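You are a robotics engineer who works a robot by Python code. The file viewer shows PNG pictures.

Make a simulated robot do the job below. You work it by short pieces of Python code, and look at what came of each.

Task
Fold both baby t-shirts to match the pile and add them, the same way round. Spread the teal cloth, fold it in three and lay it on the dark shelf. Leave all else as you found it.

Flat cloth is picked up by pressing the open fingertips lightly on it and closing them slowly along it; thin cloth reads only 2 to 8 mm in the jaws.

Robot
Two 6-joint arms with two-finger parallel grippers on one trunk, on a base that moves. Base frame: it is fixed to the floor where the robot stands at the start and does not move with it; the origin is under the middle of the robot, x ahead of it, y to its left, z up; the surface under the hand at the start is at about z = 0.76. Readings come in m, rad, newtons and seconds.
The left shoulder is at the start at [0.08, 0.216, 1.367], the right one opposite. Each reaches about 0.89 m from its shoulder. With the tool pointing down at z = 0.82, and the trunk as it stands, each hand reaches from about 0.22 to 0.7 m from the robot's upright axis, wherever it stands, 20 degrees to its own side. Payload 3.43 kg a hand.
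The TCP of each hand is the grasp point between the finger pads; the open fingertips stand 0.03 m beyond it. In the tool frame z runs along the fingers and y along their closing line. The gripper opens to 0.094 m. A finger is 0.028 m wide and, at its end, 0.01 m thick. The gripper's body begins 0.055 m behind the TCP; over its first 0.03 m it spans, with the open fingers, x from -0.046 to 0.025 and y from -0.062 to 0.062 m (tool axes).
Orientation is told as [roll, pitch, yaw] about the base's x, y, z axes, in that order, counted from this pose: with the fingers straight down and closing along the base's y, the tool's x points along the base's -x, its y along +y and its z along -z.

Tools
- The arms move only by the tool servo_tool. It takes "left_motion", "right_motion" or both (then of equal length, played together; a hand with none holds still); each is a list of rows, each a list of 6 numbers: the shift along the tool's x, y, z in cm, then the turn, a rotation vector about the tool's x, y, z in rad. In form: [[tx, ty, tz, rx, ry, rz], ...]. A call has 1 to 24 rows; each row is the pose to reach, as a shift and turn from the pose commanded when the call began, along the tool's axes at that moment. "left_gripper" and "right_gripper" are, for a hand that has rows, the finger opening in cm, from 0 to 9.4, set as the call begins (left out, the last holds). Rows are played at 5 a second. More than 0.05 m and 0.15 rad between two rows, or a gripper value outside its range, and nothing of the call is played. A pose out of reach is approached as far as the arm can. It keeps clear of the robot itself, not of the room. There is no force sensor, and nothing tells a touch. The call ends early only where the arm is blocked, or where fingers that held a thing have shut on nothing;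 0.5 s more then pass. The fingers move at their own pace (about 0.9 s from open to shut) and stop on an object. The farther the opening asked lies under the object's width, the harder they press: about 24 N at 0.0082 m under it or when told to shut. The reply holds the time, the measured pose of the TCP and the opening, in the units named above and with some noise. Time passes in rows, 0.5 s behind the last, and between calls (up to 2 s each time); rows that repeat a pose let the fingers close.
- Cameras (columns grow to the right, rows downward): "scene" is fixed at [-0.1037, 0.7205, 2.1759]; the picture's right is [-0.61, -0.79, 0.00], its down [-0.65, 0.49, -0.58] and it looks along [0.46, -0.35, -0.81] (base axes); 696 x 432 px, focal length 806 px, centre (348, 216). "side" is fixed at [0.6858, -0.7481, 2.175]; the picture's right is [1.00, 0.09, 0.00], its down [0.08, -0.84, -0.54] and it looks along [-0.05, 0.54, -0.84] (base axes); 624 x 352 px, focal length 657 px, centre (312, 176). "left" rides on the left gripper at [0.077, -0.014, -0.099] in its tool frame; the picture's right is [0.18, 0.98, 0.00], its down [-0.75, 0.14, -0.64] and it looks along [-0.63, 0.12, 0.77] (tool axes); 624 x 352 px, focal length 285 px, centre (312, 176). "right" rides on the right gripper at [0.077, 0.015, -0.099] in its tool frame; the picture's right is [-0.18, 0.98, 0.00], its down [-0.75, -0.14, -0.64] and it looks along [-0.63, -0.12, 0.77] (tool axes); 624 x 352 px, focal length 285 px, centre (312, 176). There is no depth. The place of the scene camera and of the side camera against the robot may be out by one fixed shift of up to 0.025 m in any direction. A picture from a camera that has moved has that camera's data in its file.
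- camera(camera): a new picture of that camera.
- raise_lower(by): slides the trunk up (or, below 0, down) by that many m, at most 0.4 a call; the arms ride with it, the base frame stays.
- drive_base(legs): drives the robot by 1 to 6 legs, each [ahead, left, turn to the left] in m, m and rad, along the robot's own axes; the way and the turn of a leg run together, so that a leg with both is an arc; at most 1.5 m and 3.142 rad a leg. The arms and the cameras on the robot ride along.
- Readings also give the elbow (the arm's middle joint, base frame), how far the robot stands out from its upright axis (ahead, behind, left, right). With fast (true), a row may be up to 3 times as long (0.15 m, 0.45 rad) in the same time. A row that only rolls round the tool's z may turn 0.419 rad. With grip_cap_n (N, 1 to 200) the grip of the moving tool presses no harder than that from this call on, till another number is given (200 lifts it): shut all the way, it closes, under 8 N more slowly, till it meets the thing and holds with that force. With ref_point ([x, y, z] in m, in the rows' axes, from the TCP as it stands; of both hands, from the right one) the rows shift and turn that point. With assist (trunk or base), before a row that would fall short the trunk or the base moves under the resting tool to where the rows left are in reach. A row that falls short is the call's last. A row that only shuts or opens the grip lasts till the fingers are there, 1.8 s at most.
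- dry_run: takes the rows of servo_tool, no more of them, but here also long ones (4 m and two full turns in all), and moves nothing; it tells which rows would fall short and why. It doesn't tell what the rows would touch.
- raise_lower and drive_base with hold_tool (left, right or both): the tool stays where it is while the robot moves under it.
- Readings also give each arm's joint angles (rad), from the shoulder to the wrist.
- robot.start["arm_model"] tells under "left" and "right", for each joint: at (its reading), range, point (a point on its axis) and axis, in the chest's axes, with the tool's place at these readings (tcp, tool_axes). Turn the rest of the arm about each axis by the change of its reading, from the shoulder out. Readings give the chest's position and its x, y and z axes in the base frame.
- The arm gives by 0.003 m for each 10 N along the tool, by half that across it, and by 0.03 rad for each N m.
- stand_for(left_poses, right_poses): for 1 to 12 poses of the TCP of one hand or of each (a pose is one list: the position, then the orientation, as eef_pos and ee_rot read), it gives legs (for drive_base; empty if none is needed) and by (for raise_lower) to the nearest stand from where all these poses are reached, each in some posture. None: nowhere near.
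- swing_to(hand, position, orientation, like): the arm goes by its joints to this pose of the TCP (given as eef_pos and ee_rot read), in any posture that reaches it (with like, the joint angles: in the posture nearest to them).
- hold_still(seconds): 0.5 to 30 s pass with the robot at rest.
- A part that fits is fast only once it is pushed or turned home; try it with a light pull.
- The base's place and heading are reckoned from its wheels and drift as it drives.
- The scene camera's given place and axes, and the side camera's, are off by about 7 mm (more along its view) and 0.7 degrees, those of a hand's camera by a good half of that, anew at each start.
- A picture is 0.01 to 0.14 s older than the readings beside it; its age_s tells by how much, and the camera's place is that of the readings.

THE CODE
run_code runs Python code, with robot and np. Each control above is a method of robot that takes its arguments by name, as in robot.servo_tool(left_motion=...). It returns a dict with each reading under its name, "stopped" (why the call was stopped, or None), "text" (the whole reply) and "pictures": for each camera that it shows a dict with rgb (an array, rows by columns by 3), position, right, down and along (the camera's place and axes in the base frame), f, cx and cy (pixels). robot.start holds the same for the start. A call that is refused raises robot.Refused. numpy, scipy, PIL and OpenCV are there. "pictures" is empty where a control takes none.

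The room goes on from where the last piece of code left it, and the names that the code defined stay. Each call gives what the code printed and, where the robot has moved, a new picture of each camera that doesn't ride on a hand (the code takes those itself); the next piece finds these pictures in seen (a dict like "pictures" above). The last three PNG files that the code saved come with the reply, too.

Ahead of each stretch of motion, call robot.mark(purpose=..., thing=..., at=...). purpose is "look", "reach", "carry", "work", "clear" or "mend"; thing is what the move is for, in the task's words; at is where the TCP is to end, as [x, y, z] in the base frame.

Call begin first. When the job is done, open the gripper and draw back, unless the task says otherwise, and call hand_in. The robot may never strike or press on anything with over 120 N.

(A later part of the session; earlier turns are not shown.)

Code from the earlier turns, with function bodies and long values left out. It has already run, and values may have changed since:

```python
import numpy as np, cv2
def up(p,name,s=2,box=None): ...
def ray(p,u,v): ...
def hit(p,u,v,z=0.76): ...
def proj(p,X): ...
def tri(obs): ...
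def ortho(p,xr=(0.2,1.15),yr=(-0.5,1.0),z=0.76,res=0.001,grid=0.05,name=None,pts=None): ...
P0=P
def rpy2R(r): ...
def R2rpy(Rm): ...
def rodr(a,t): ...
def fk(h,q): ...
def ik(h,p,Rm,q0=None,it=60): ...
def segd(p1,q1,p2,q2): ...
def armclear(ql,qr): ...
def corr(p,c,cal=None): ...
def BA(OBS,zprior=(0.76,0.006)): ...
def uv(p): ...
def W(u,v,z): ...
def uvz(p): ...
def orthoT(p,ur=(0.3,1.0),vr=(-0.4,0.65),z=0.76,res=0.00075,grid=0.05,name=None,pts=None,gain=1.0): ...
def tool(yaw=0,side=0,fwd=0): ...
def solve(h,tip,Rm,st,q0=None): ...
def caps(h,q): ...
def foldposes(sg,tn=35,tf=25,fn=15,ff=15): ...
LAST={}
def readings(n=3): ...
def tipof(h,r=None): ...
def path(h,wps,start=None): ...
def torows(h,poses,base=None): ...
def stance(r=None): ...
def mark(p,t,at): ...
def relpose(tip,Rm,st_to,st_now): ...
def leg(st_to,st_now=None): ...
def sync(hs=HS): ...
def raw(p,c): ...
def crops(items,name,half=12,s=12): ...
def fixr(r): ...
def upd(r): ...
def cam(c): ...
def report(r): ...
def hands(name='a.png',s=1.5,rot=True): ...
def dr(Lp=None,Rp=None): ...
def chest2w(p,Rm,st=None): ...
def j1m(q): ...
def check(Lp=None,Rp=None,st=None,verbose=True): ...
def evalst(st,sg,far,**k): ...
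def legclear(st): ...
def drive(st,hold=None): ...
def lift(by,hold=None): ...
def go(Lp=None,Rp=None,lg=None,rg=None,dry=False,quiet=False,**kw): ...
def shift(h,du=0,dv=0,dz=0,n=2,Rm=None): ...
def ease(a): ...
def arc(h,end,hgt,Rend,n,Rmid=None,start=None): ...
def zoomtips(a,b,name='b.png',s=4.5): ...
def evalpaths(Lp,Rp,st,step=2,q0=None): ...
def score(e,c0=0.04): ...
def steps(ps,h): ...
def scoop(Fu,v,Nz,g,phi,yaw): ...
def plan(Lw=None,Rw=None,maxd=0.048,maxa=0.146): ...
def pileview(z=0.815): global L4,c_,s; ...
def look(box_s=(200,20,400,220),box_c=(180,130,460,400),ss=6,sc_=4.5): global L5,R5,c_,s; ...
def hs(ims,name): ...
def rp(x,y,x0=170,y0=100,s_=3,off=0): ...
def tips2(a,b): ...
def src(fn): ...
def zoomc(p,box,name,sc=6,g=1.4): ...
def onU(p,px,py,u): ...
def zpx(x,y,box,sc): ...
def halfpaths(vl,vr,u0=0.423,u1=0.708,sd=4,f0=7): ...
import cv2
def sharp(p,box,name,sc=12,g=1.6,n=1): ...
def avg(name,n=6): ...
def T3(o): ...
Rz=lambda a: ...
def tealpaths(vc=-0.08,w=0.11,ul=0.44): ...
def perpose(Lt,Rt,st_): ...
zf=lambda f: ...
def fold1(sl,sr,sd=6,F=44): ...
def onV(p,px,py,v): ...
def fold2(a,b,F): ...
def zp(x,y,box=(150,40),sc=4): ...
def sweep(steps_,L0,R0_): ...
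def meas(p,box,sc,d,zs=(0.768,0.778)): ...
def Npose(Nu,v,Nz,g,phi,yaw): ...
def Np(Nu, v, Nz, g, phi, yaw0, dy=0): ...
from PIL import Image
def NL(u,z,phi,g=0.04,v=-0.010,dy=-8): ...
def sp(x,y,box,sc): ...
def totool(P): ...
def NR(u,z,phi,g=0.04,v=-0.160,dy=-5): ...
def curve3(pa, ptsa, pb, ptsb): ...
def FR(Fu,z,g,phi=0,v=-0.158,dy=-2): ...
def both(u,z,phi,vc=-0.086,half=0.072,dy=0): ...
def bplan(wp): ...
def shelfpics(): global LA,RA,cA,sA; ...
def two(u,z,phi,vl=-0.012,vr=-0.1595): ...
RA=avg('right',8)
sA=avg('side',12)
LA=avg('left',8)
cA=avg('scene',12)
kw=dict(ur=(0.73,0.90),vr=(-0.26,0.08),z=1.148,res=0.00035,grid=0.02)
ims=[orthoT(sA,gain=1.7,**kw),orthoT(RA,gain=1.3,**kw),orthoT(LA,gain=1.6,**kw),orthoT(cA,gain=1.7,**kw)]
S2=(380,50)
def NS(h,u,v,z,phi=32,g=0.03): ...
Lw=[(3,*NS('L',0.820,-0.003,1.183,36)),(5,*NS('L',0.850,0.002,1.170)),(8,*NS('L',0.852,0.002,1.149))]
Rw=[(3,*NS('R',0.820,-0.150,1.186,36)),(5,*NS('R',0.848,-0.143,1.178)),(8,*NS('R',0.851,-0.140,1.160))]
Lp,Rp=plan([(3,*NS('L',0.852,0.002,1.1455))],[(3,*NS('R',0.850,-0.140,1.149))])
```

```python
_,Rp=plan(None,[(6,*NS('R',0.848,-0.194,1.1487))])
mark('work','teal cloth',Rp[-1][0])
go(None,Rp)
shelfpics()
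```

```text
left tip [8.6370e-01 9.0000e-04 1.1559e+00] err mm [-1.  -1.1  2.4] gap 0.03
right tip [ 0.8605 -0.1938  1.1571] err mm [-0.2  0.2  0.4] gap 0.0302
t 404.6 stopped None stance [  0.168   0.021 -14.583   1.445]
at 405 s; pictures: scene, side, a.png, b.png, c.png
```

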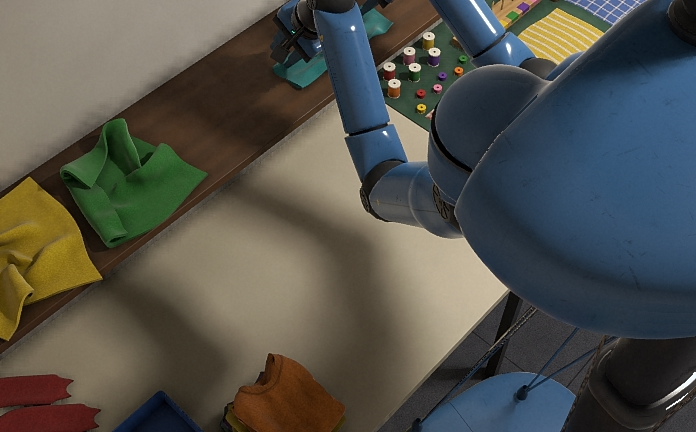

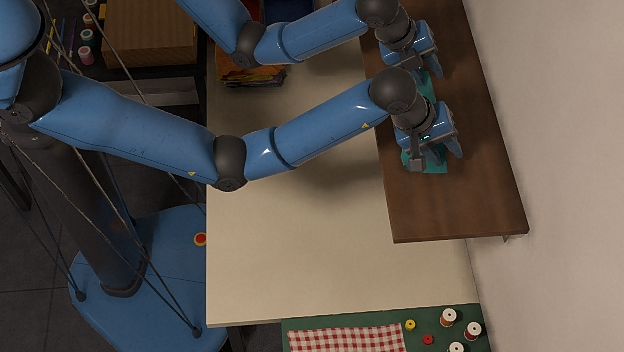

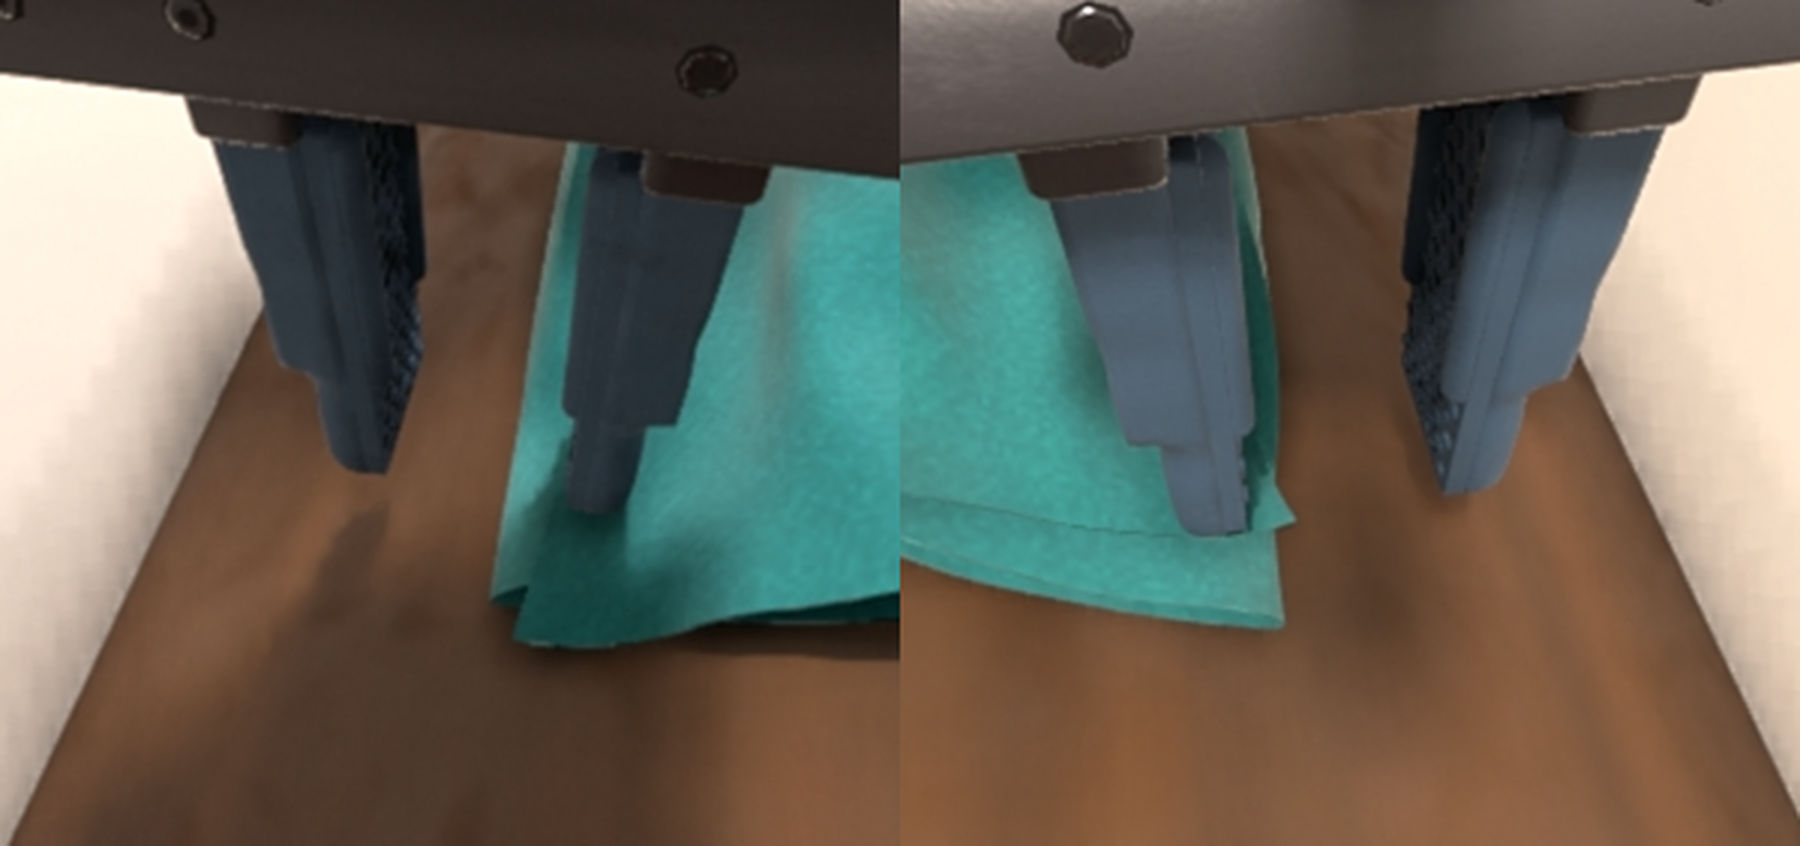

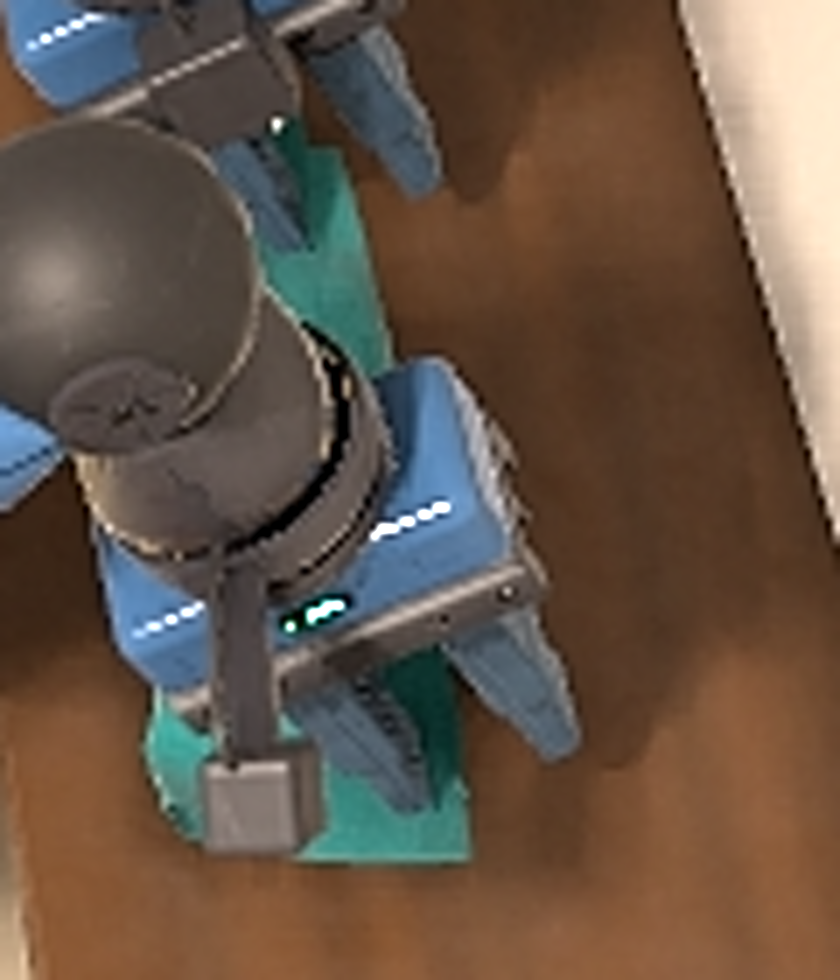

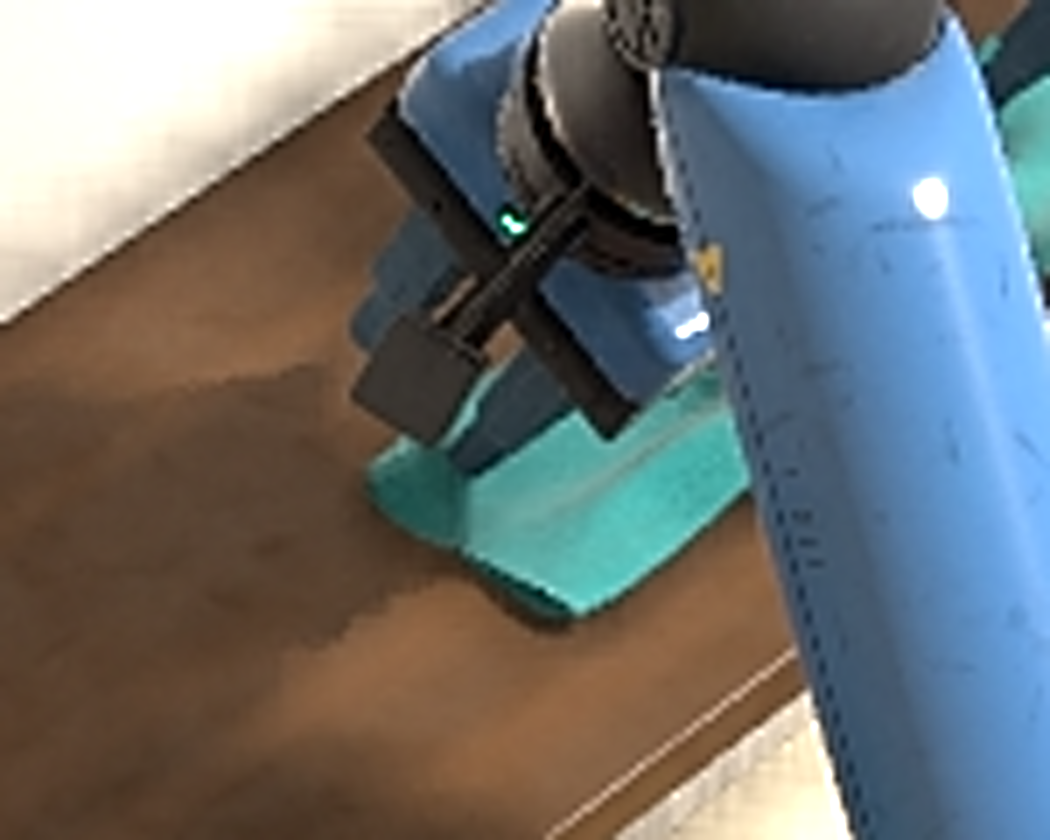

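```python
Lw=[(2,*NS('L',0.850,0.002,1.172,34)),(4,*NS('L',0.815,0.002,1.190,39)),(7,*NS('L',0.745,0.004,1.190,45))]
Rw=[(2,*NS('R',0.846,-0.194,1.172,34)),(4,*NS('R',0.813,-0.194,1.190,39)),(7,*NS('R',0.745,-0.194,1.190,45))]
Lp,Rp=plan(Lw,Rw)
print(evalpaths(Lp,Rp,stance(),1))
mark('clear','teal cloth',Rp[-1][0])
go(Lp,Rp)
RA=avg('right',8);sA=avg('side',12);LA=avg('left',8);cA=avg('scene',12)
kw=dict(ur=(0.73,0.90),vr=(-0.26,0.08),z=1.146,res=0.00035,grid=0.02)
ims=[orthoT(sA,gain=1.7,**kw),orthoT(RA,gain=1.3,**kw),orthoT(LA,gain=1.6,**kw),orthoT(cA,gain=1.7,**kw)]
Image.fromarray(np.vstack([np.hstack(ims[:2]),np.hstack(ims[2:])])).save('a.png')
a=np.clip(LA['rgb'][::-1,::-1][70:352,190:410]*1.6,0,255);b=np.clip(RA['rgb'][::-1,::-1][70:352,214:434]*1.3,0,255)
up(np.hstack([a,b]).astype(np.uint8),'b.png',4)
sharp(sA,(380,50,470,190),'c.png',7,1.8)
```

```text
(0.1, 0.534, 1.498, 1.871, 0.059)
left tip [0.754  0.0032 1.2021] err mm [-1.6 -0.8  1.5] gap 0.0302
right tip [ 0.7544 -0.1946  1.2014] err mm [-1.2 -0.6  0.8] gap 0.0302
t 406.9 stopped None stance [  0.168   0.021 -14.589   1.445]
at 407 s; pictures: scene, side, a.png, b.png, c.png
```

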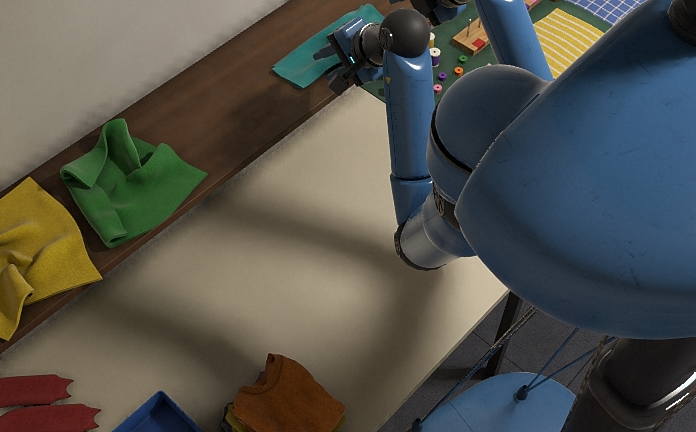

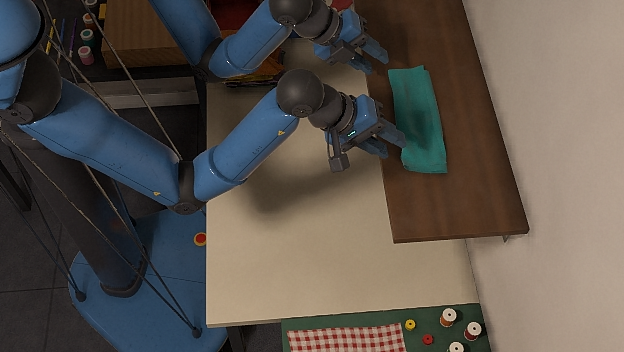

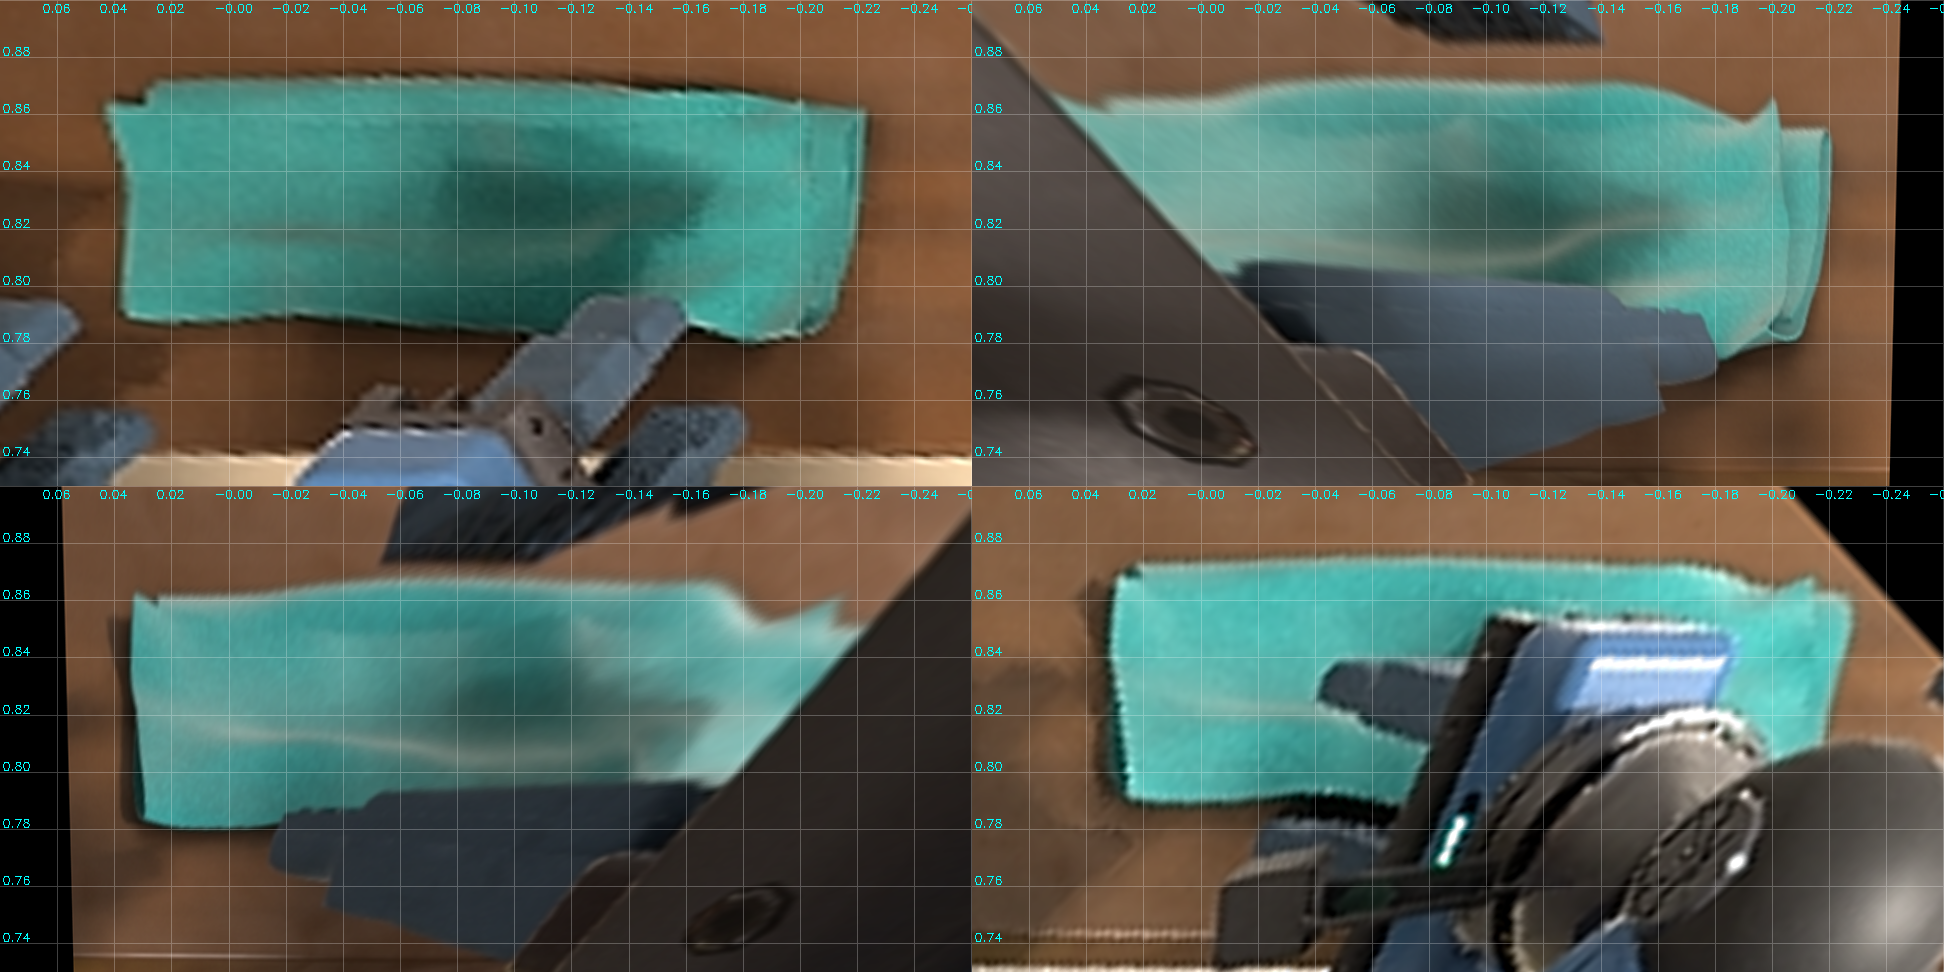

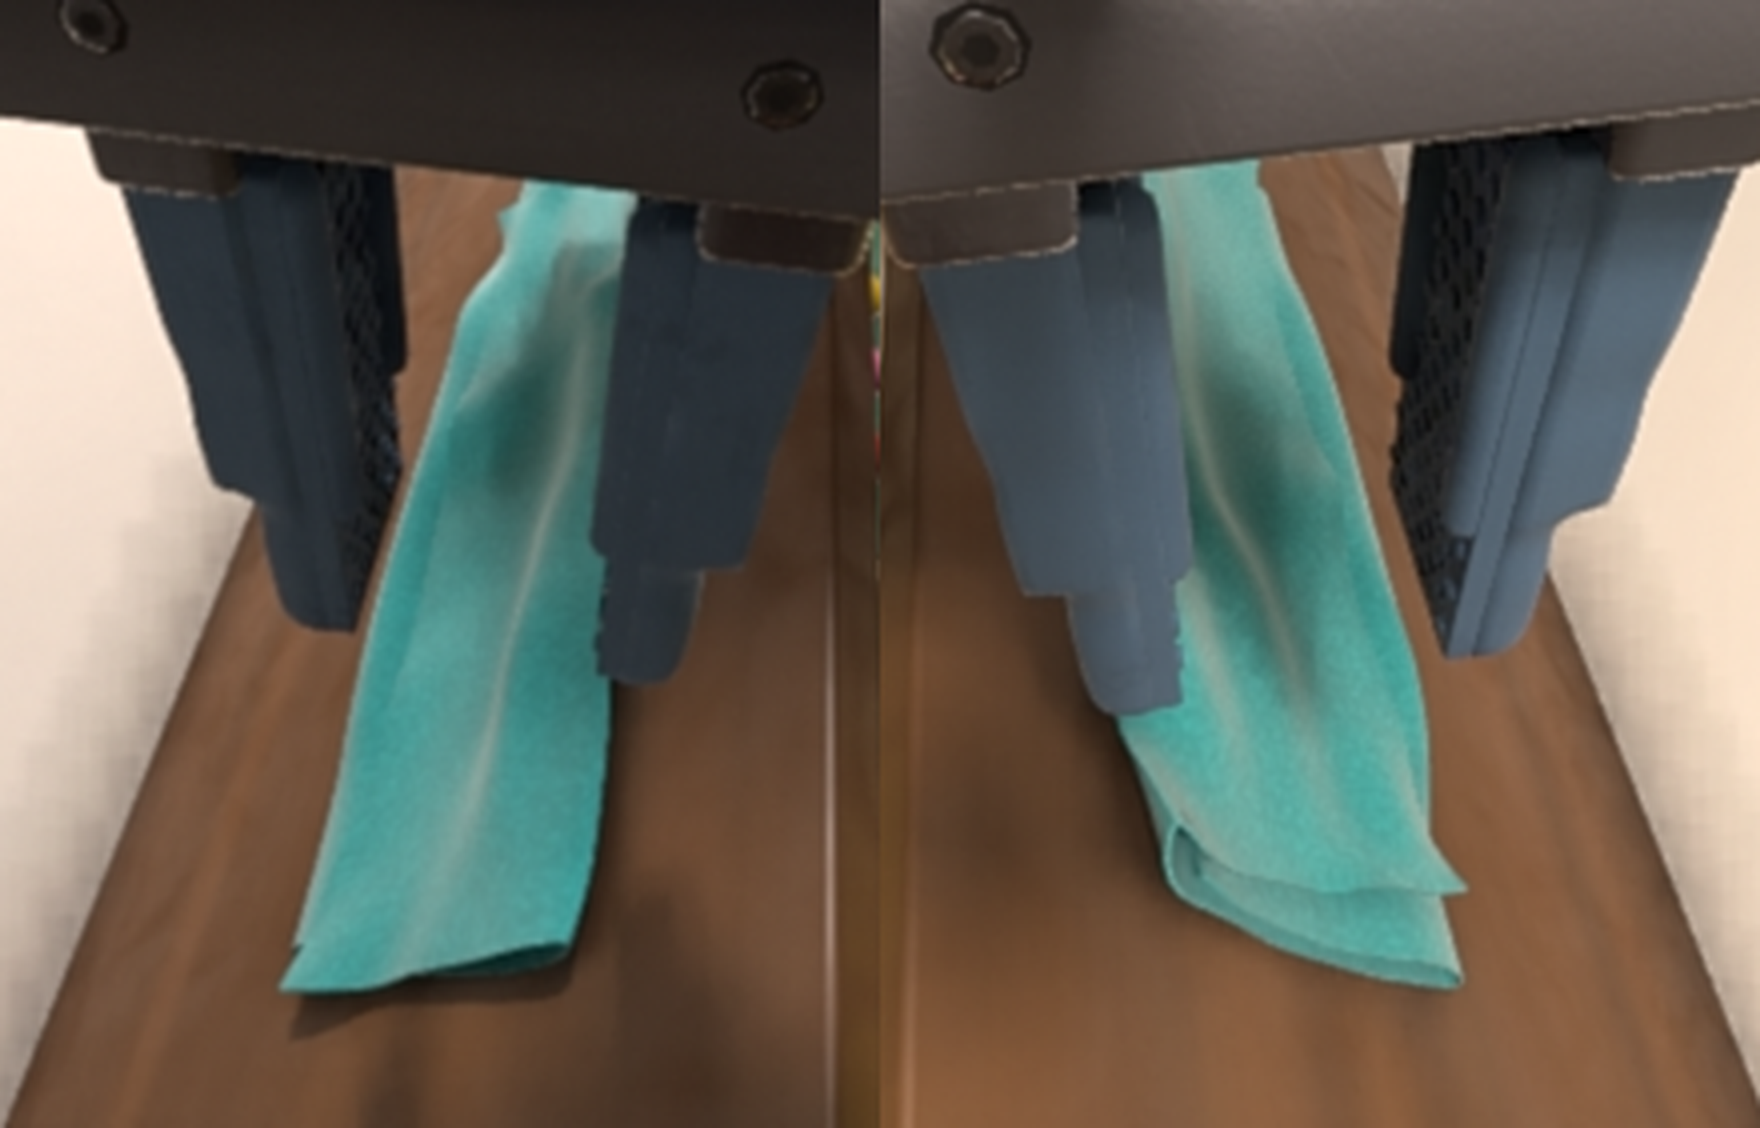

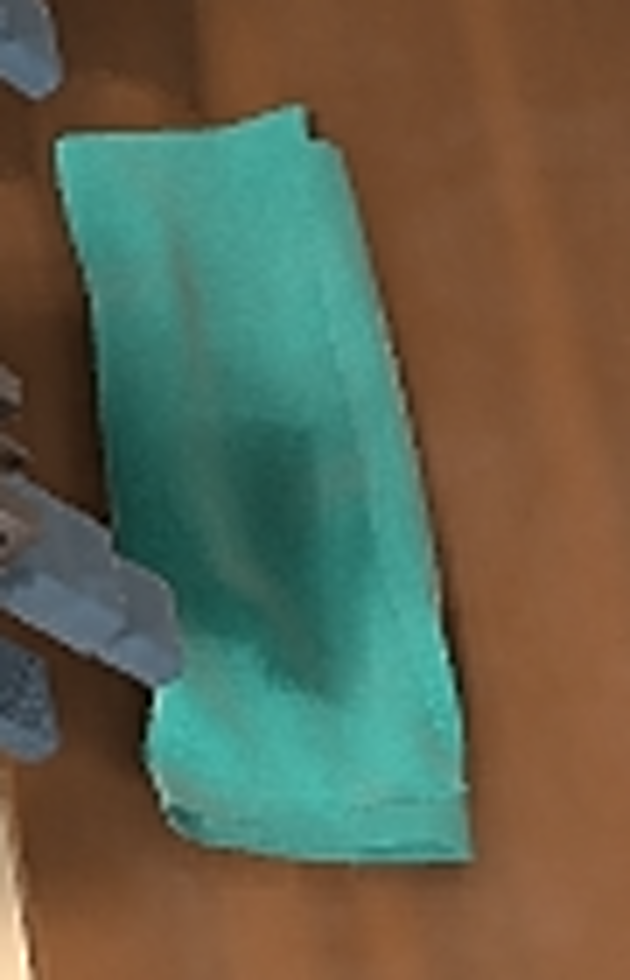

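```python
Rw=[(3,*NS('R',0.795,-0.125,1.188,39)),(5,*NS('R',0.815,-0.095,1.176,36)),(8,*NS('R',0.820,-0.092,1.1485,36)),(9,*NS('R',0.821,-0.092,1.148,36)),(11,*NS('R',0.820,-0.094,1.178,38)),(15,*NS('R',0.742,-0.150,1.190,45))]
Lw=[(5,W(0.675,0.075,1.180),tool(-90,0,50)),(15,W(0.675,0.075,1.180),tool(-90,0,50))]
Lp,Rp=plan(Lw,Rw)
print(evalpaths(Lp,Rp,stance(),1))
mark('work','teal cloth',Rw[2][1])
go(Lp,Rp)
RA=avg('right',8);sA=avg('side',12);LA=avg('left',8);cA=avg('scene',12)
ims=[orthoT(sA,gain=1.7,**kw),orthoT(RA,gain=1.3,**kw),orthoT(LA,gain=1.6,**kw),orthoT(cA,gain=1.7,**kw)]
Image.fromarray(np.vstack([np.hstack(ims[:2]),np.hstack(ims[2:])])).save('a.png')
a=np.clip(LA['rgb'][::-1,::-1][70:352,190:410]*1.6,0,255);b=np.clip(RA['rgb'][::-1,::-1][70:352,214:434]*1.3,0,255)
up(np.hstack([a,b]).astype(np.uint8),'b.png',3.5)
sharp(sA,(380,50,470,190),'c.png',7,1.8)
```

```text
None
Traceback (most recent call last):
  File "code225", line 7, in <module>
    go(Lp,Rp)
    ~~^^^^^^^
  File "code25", line 22, in go
    if 'every row' not in tx: raise RuntimeError(tx)
                              ^^^^^^^^^^^^^^^^^^^^^^
RuntimeError: left hand would fall short: row 5, 6, 7, 8, 9, 10, 11, 12, 13, 14, 15 (row 5: joint 3 at its end (1 is at the shoulder); short by 0.008 m and 0.0 rad; the last pose is in reach with the trunk moved by 0.05 m; with assist the robot looks for a place from which the rows are in reach)
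at 407 s; pictures: scene, side
```

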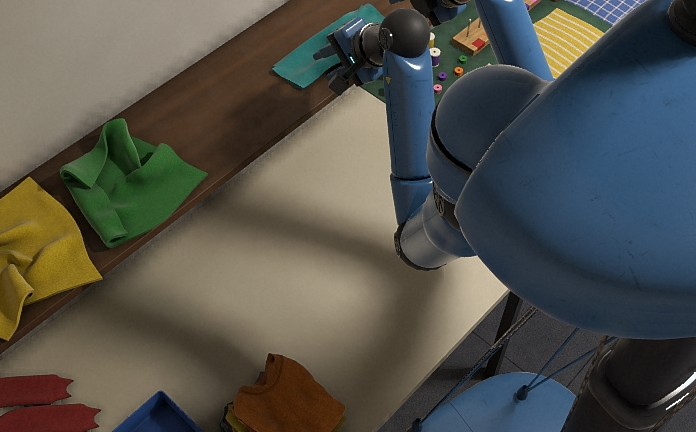

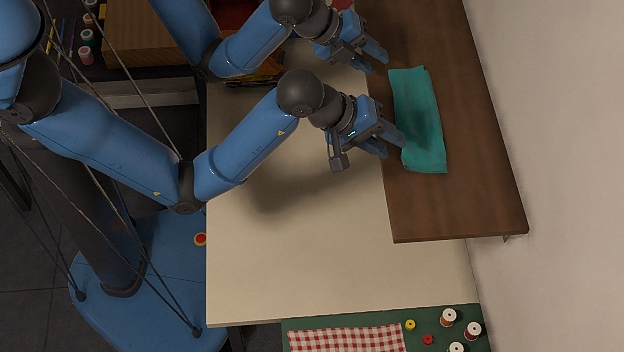

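```python
Lw=[(5,W(0.705,0.055,1.185),tool(-90,0,47)),(15,W(0.705,0.055,1.185),tool(-90,0,47))]
Lp,Rp=plan(Lw,Rw)
ev=evalpaths(Lp,Rp,stance(),1);print(ev)
assert ev and ev[0]>0.02
mark('work','teal cloth',Rw[2][1])
go(Lp,Rp)
RA=avg('right',8);sA=avg('side',12);LA=avg('left',8);cA=avg('scene',12)
ims=[orthoT(sA,gain=1.7,**kw),orthoT(RA,gain=1.3,**kw),orthoT(LA,gain=1.6,**kw),orthoT(cA,gain=1.7,**kw)]
Image.fromarray(np.vstack([np.hstack(ims[:2]),np.hstack(ims[2:])])).save('a.png')
a=np.clip(LA['rgb'][::-1,::-1][70:352,190:410]*1.6,0,255);b=np.clip(RA['rgb'][::-1,::-1][70:352,214:434]*1.3,0,255)
up(np.hstack([a,b]).astype(np.uint8),'b.png',3.5)
sharp(sA,(380,50,470,190),'c.png',7,1.8)
```

```text
(0.071, 0.343, 1.603, 1.871, 0.046)
left tip [0.7045 0.0543 1.1857] err mm [-0.5 -0.7  0.7] gap 0.0302
right tip [ 0.7519 -0.1505  1.2015] err mm [-0.7 -0.5  0.9] gap 0.0302
t 410.5 stopped None stance [  0.169   0.021 -14.583   1.445]
at 411 s; pictures: scene, side, a.png, b.png, c.png
```

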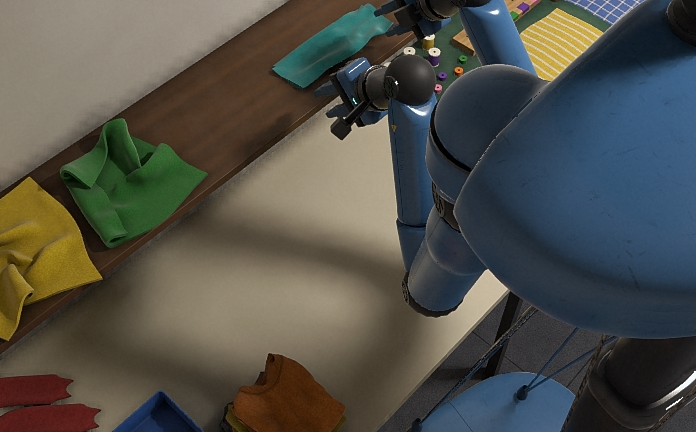

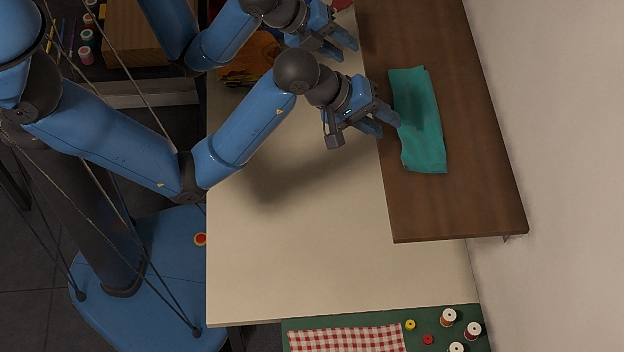

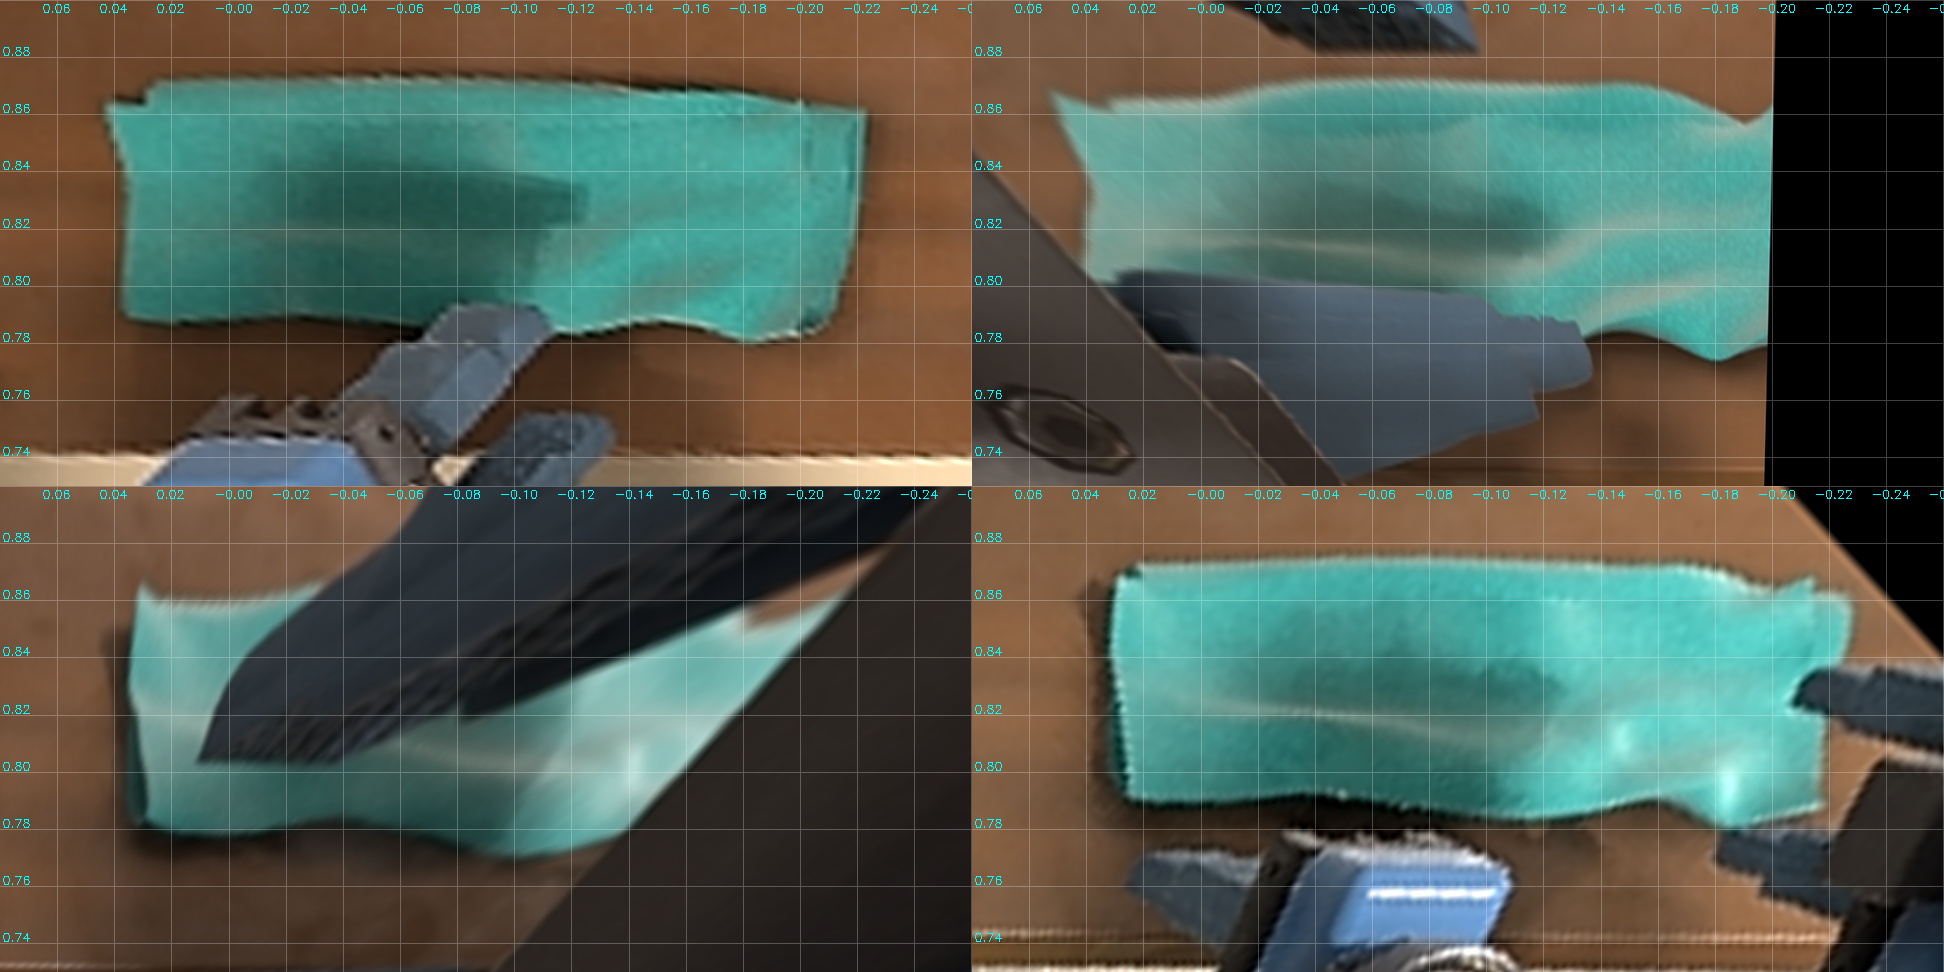

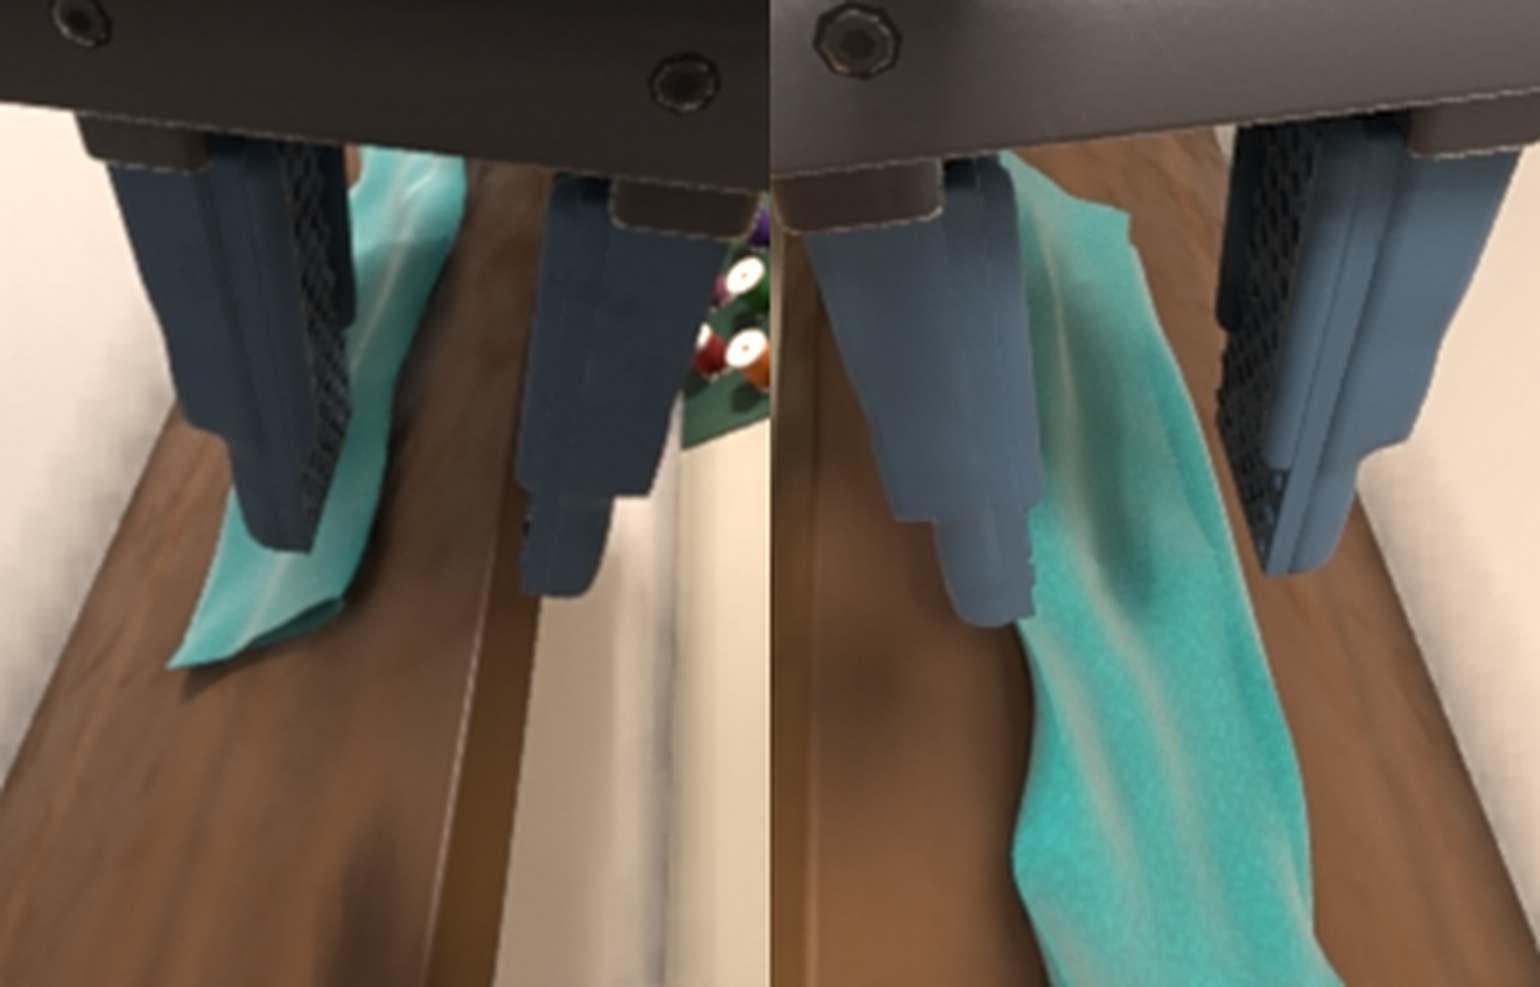

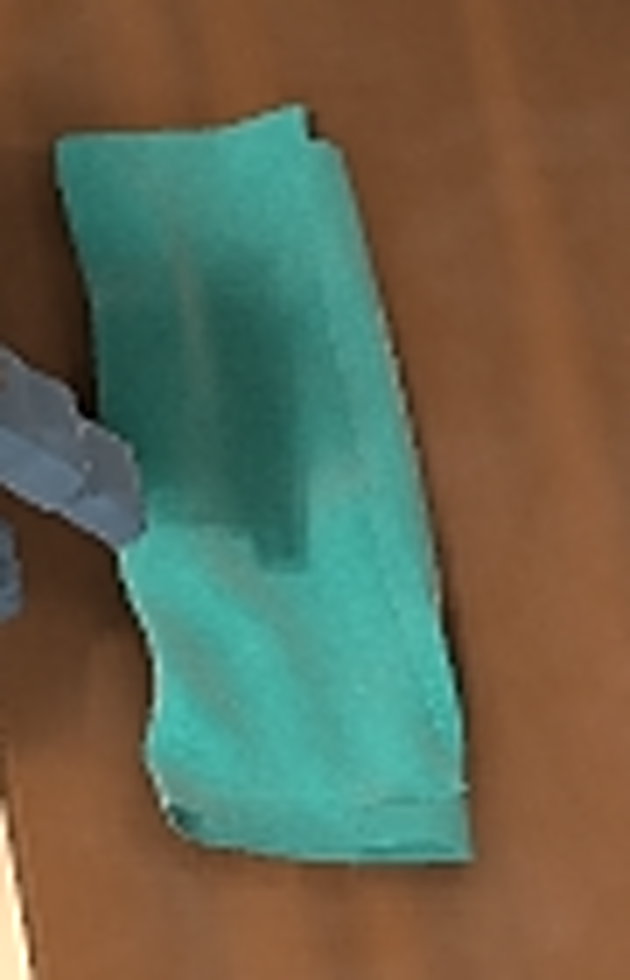

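```python
Lw=[(3,W(0.672,0.045,1.140),tool(-90,0,45)),(8,W(0.600,0.035,1.010),tool(-90,0,35))]
Rw=[(3,W(0.675,-0.165,1.180),tool(90,0,46)),(8,W(0.600,-0.185,1.020),tool(90,0,35))]
Lp,Rp=plan(Lw,Rw)
ev=evalpaths(Lp,Rp,stance(),1);print(ev,len(Lp))
print([np.round(uvz(p[0])[[0,2]],3).tolist() for p in Rp])
assert ev and ev[0]>0.02 and ev[4]>0.04
mark('clear','teal cloth',Rp[-1][0])
go(Lp,Rp,lg=6.0,rg=6.0)
sA=avg('side',8);cA=avg('scene',8)
print(P0.keys())
up(np.clip(np.vstack([P0['scene']['rgb']*1.3,cA['rgb']*1.3]),0,255).astype(np.uint8),'a.png',1.6)
up(np.clip(np.vstack([P0['side']['rgb']*1.4,sA['rgb']*1.4]),0,255).astype(np.uint8),'b.png',1.8)
```

```text
(0.11, 0.485, 2.146, 1.836, 0.118) 8
[[0.737, 1.198], [0.704, 1.19], [0.675, 1.18], [0.655, 1.156], [0.635, 1.116], [0.617, 1.071], [0.605, 1.035], [0.6, 1.02]]
left tip [0.5989 0.0346 1.0112] err mm [-1.1 -0.4  1.2] gap 0.0602
right tip [ 0.6002 -0.1857  1.0202] err mm [ 0.2 -0.7  0.2] gap 0.0602
t 413.4 stopped None stance [  0.168   0.021 -14.583   1.445]
dict_keys(['scene', 'side', 'left', 'right'])
at 413 s; pictures: scene, side, a.png, b.png
```

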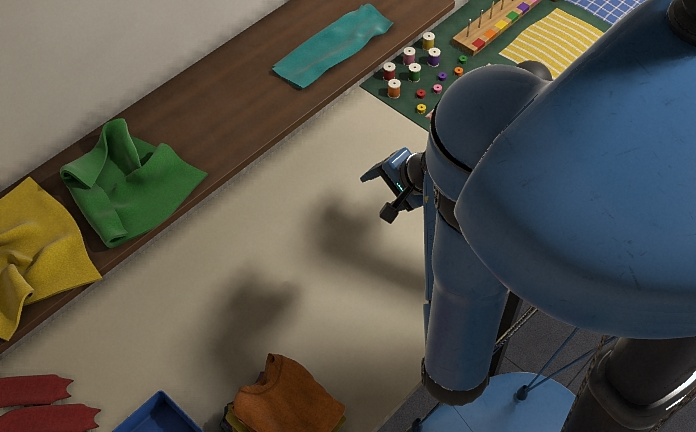

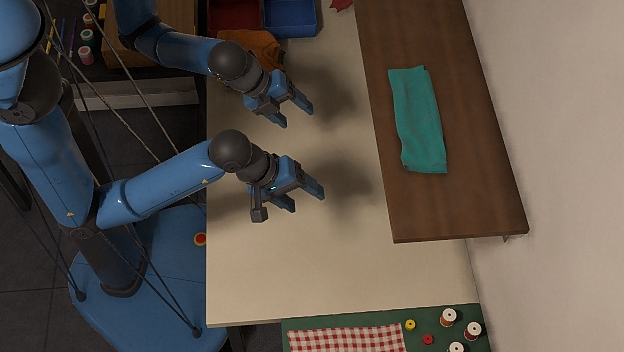

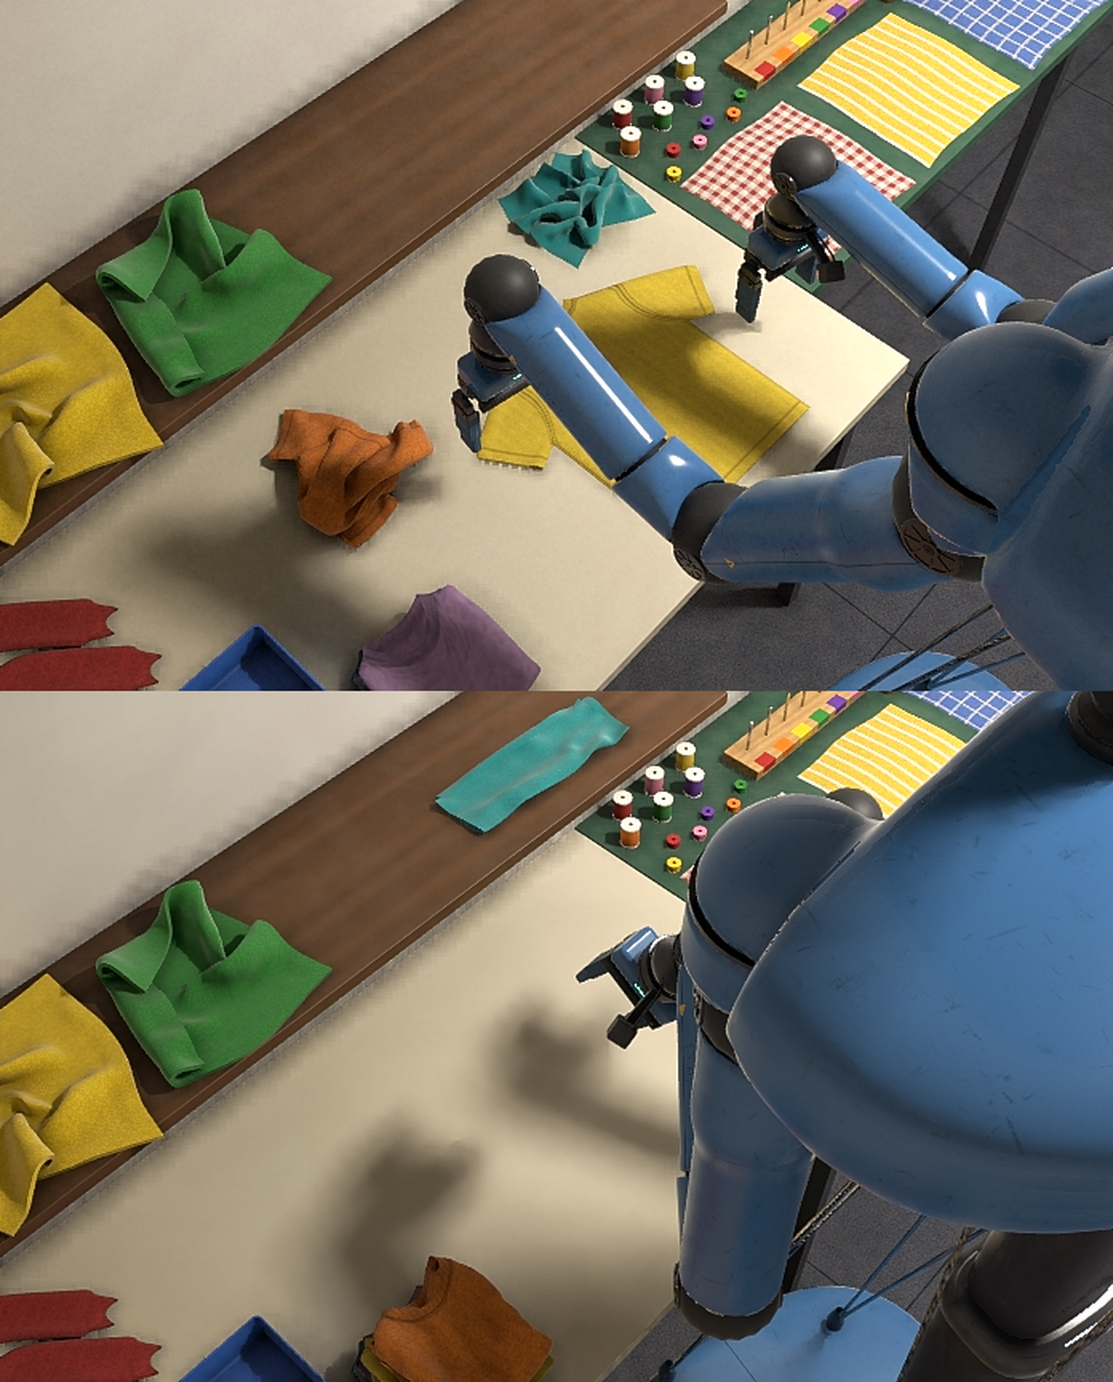

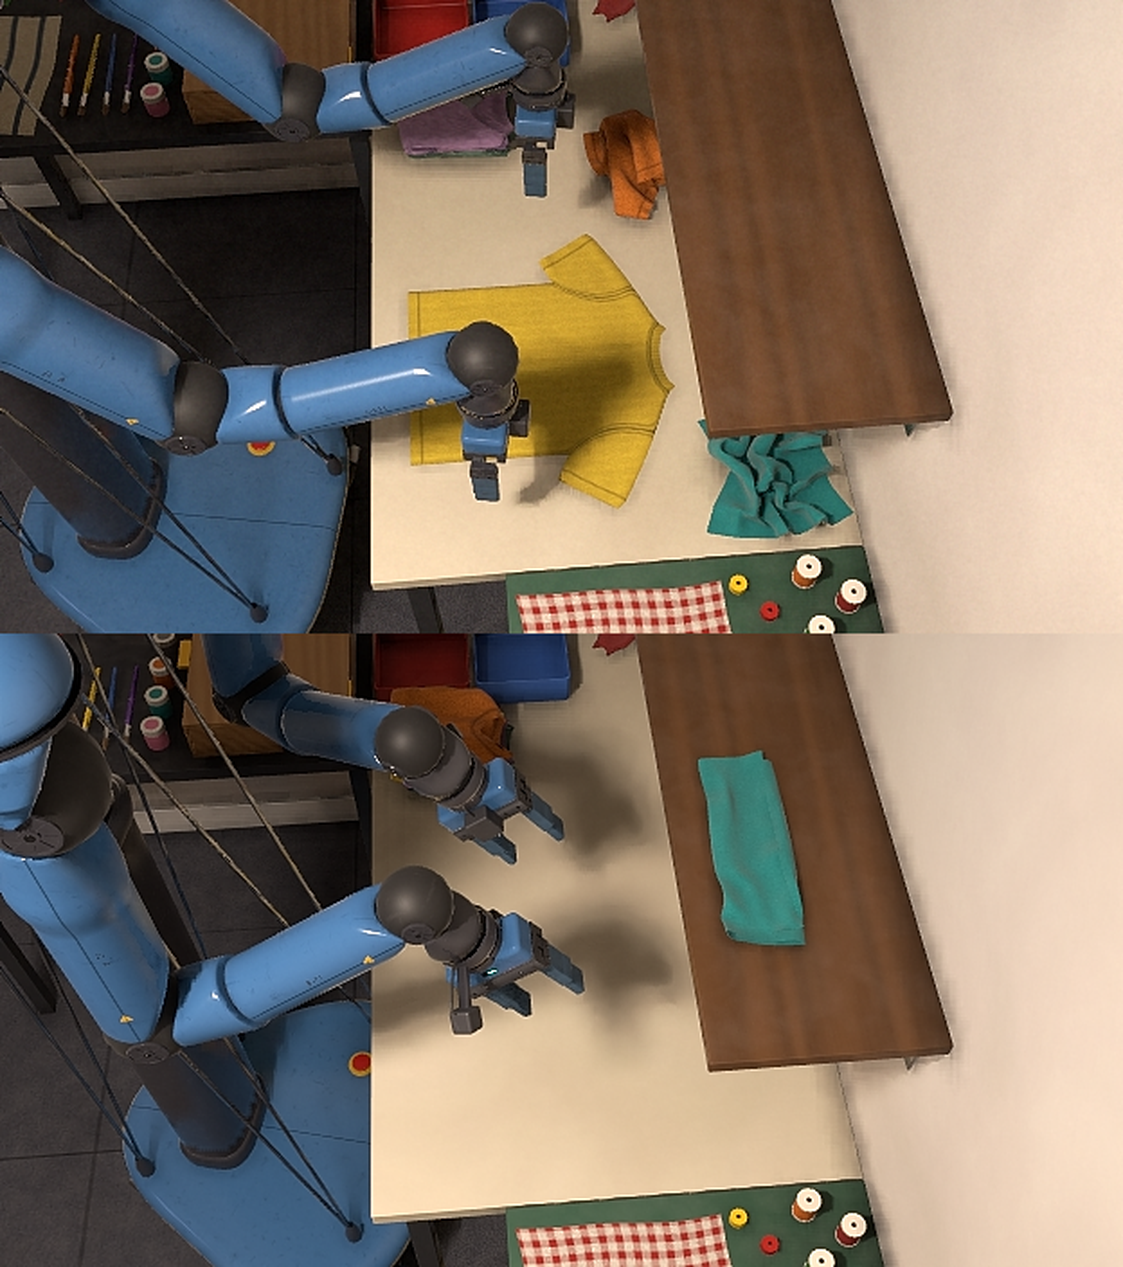

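```python
a=cv2.resize(np.clip(P0['scene']['rgb'][335:432,205:365]*1.5,0,255).astype(np.uint8),None,fx=6,fy=6,interpolation=cv2.INTER_CUBIC)
b=cv2.resize(np.clip(cA['rgb'][335:432,205:365]*1.7,0,255).astype(np.uint8),None,fx=6,fy=6,interpolation=cv2.INTER_CUBIC)
Image.fromarray(np.hstack([a,b])).save('a.png')
sharp(cA,(255,0,410,100),'b.png',8,1.5)
print(LAST['left_finger_gap'],LAST['right_finger_gap'])
```

```text
0.0602 0.0602
at 413 s; pictures: a.png, b.png
```

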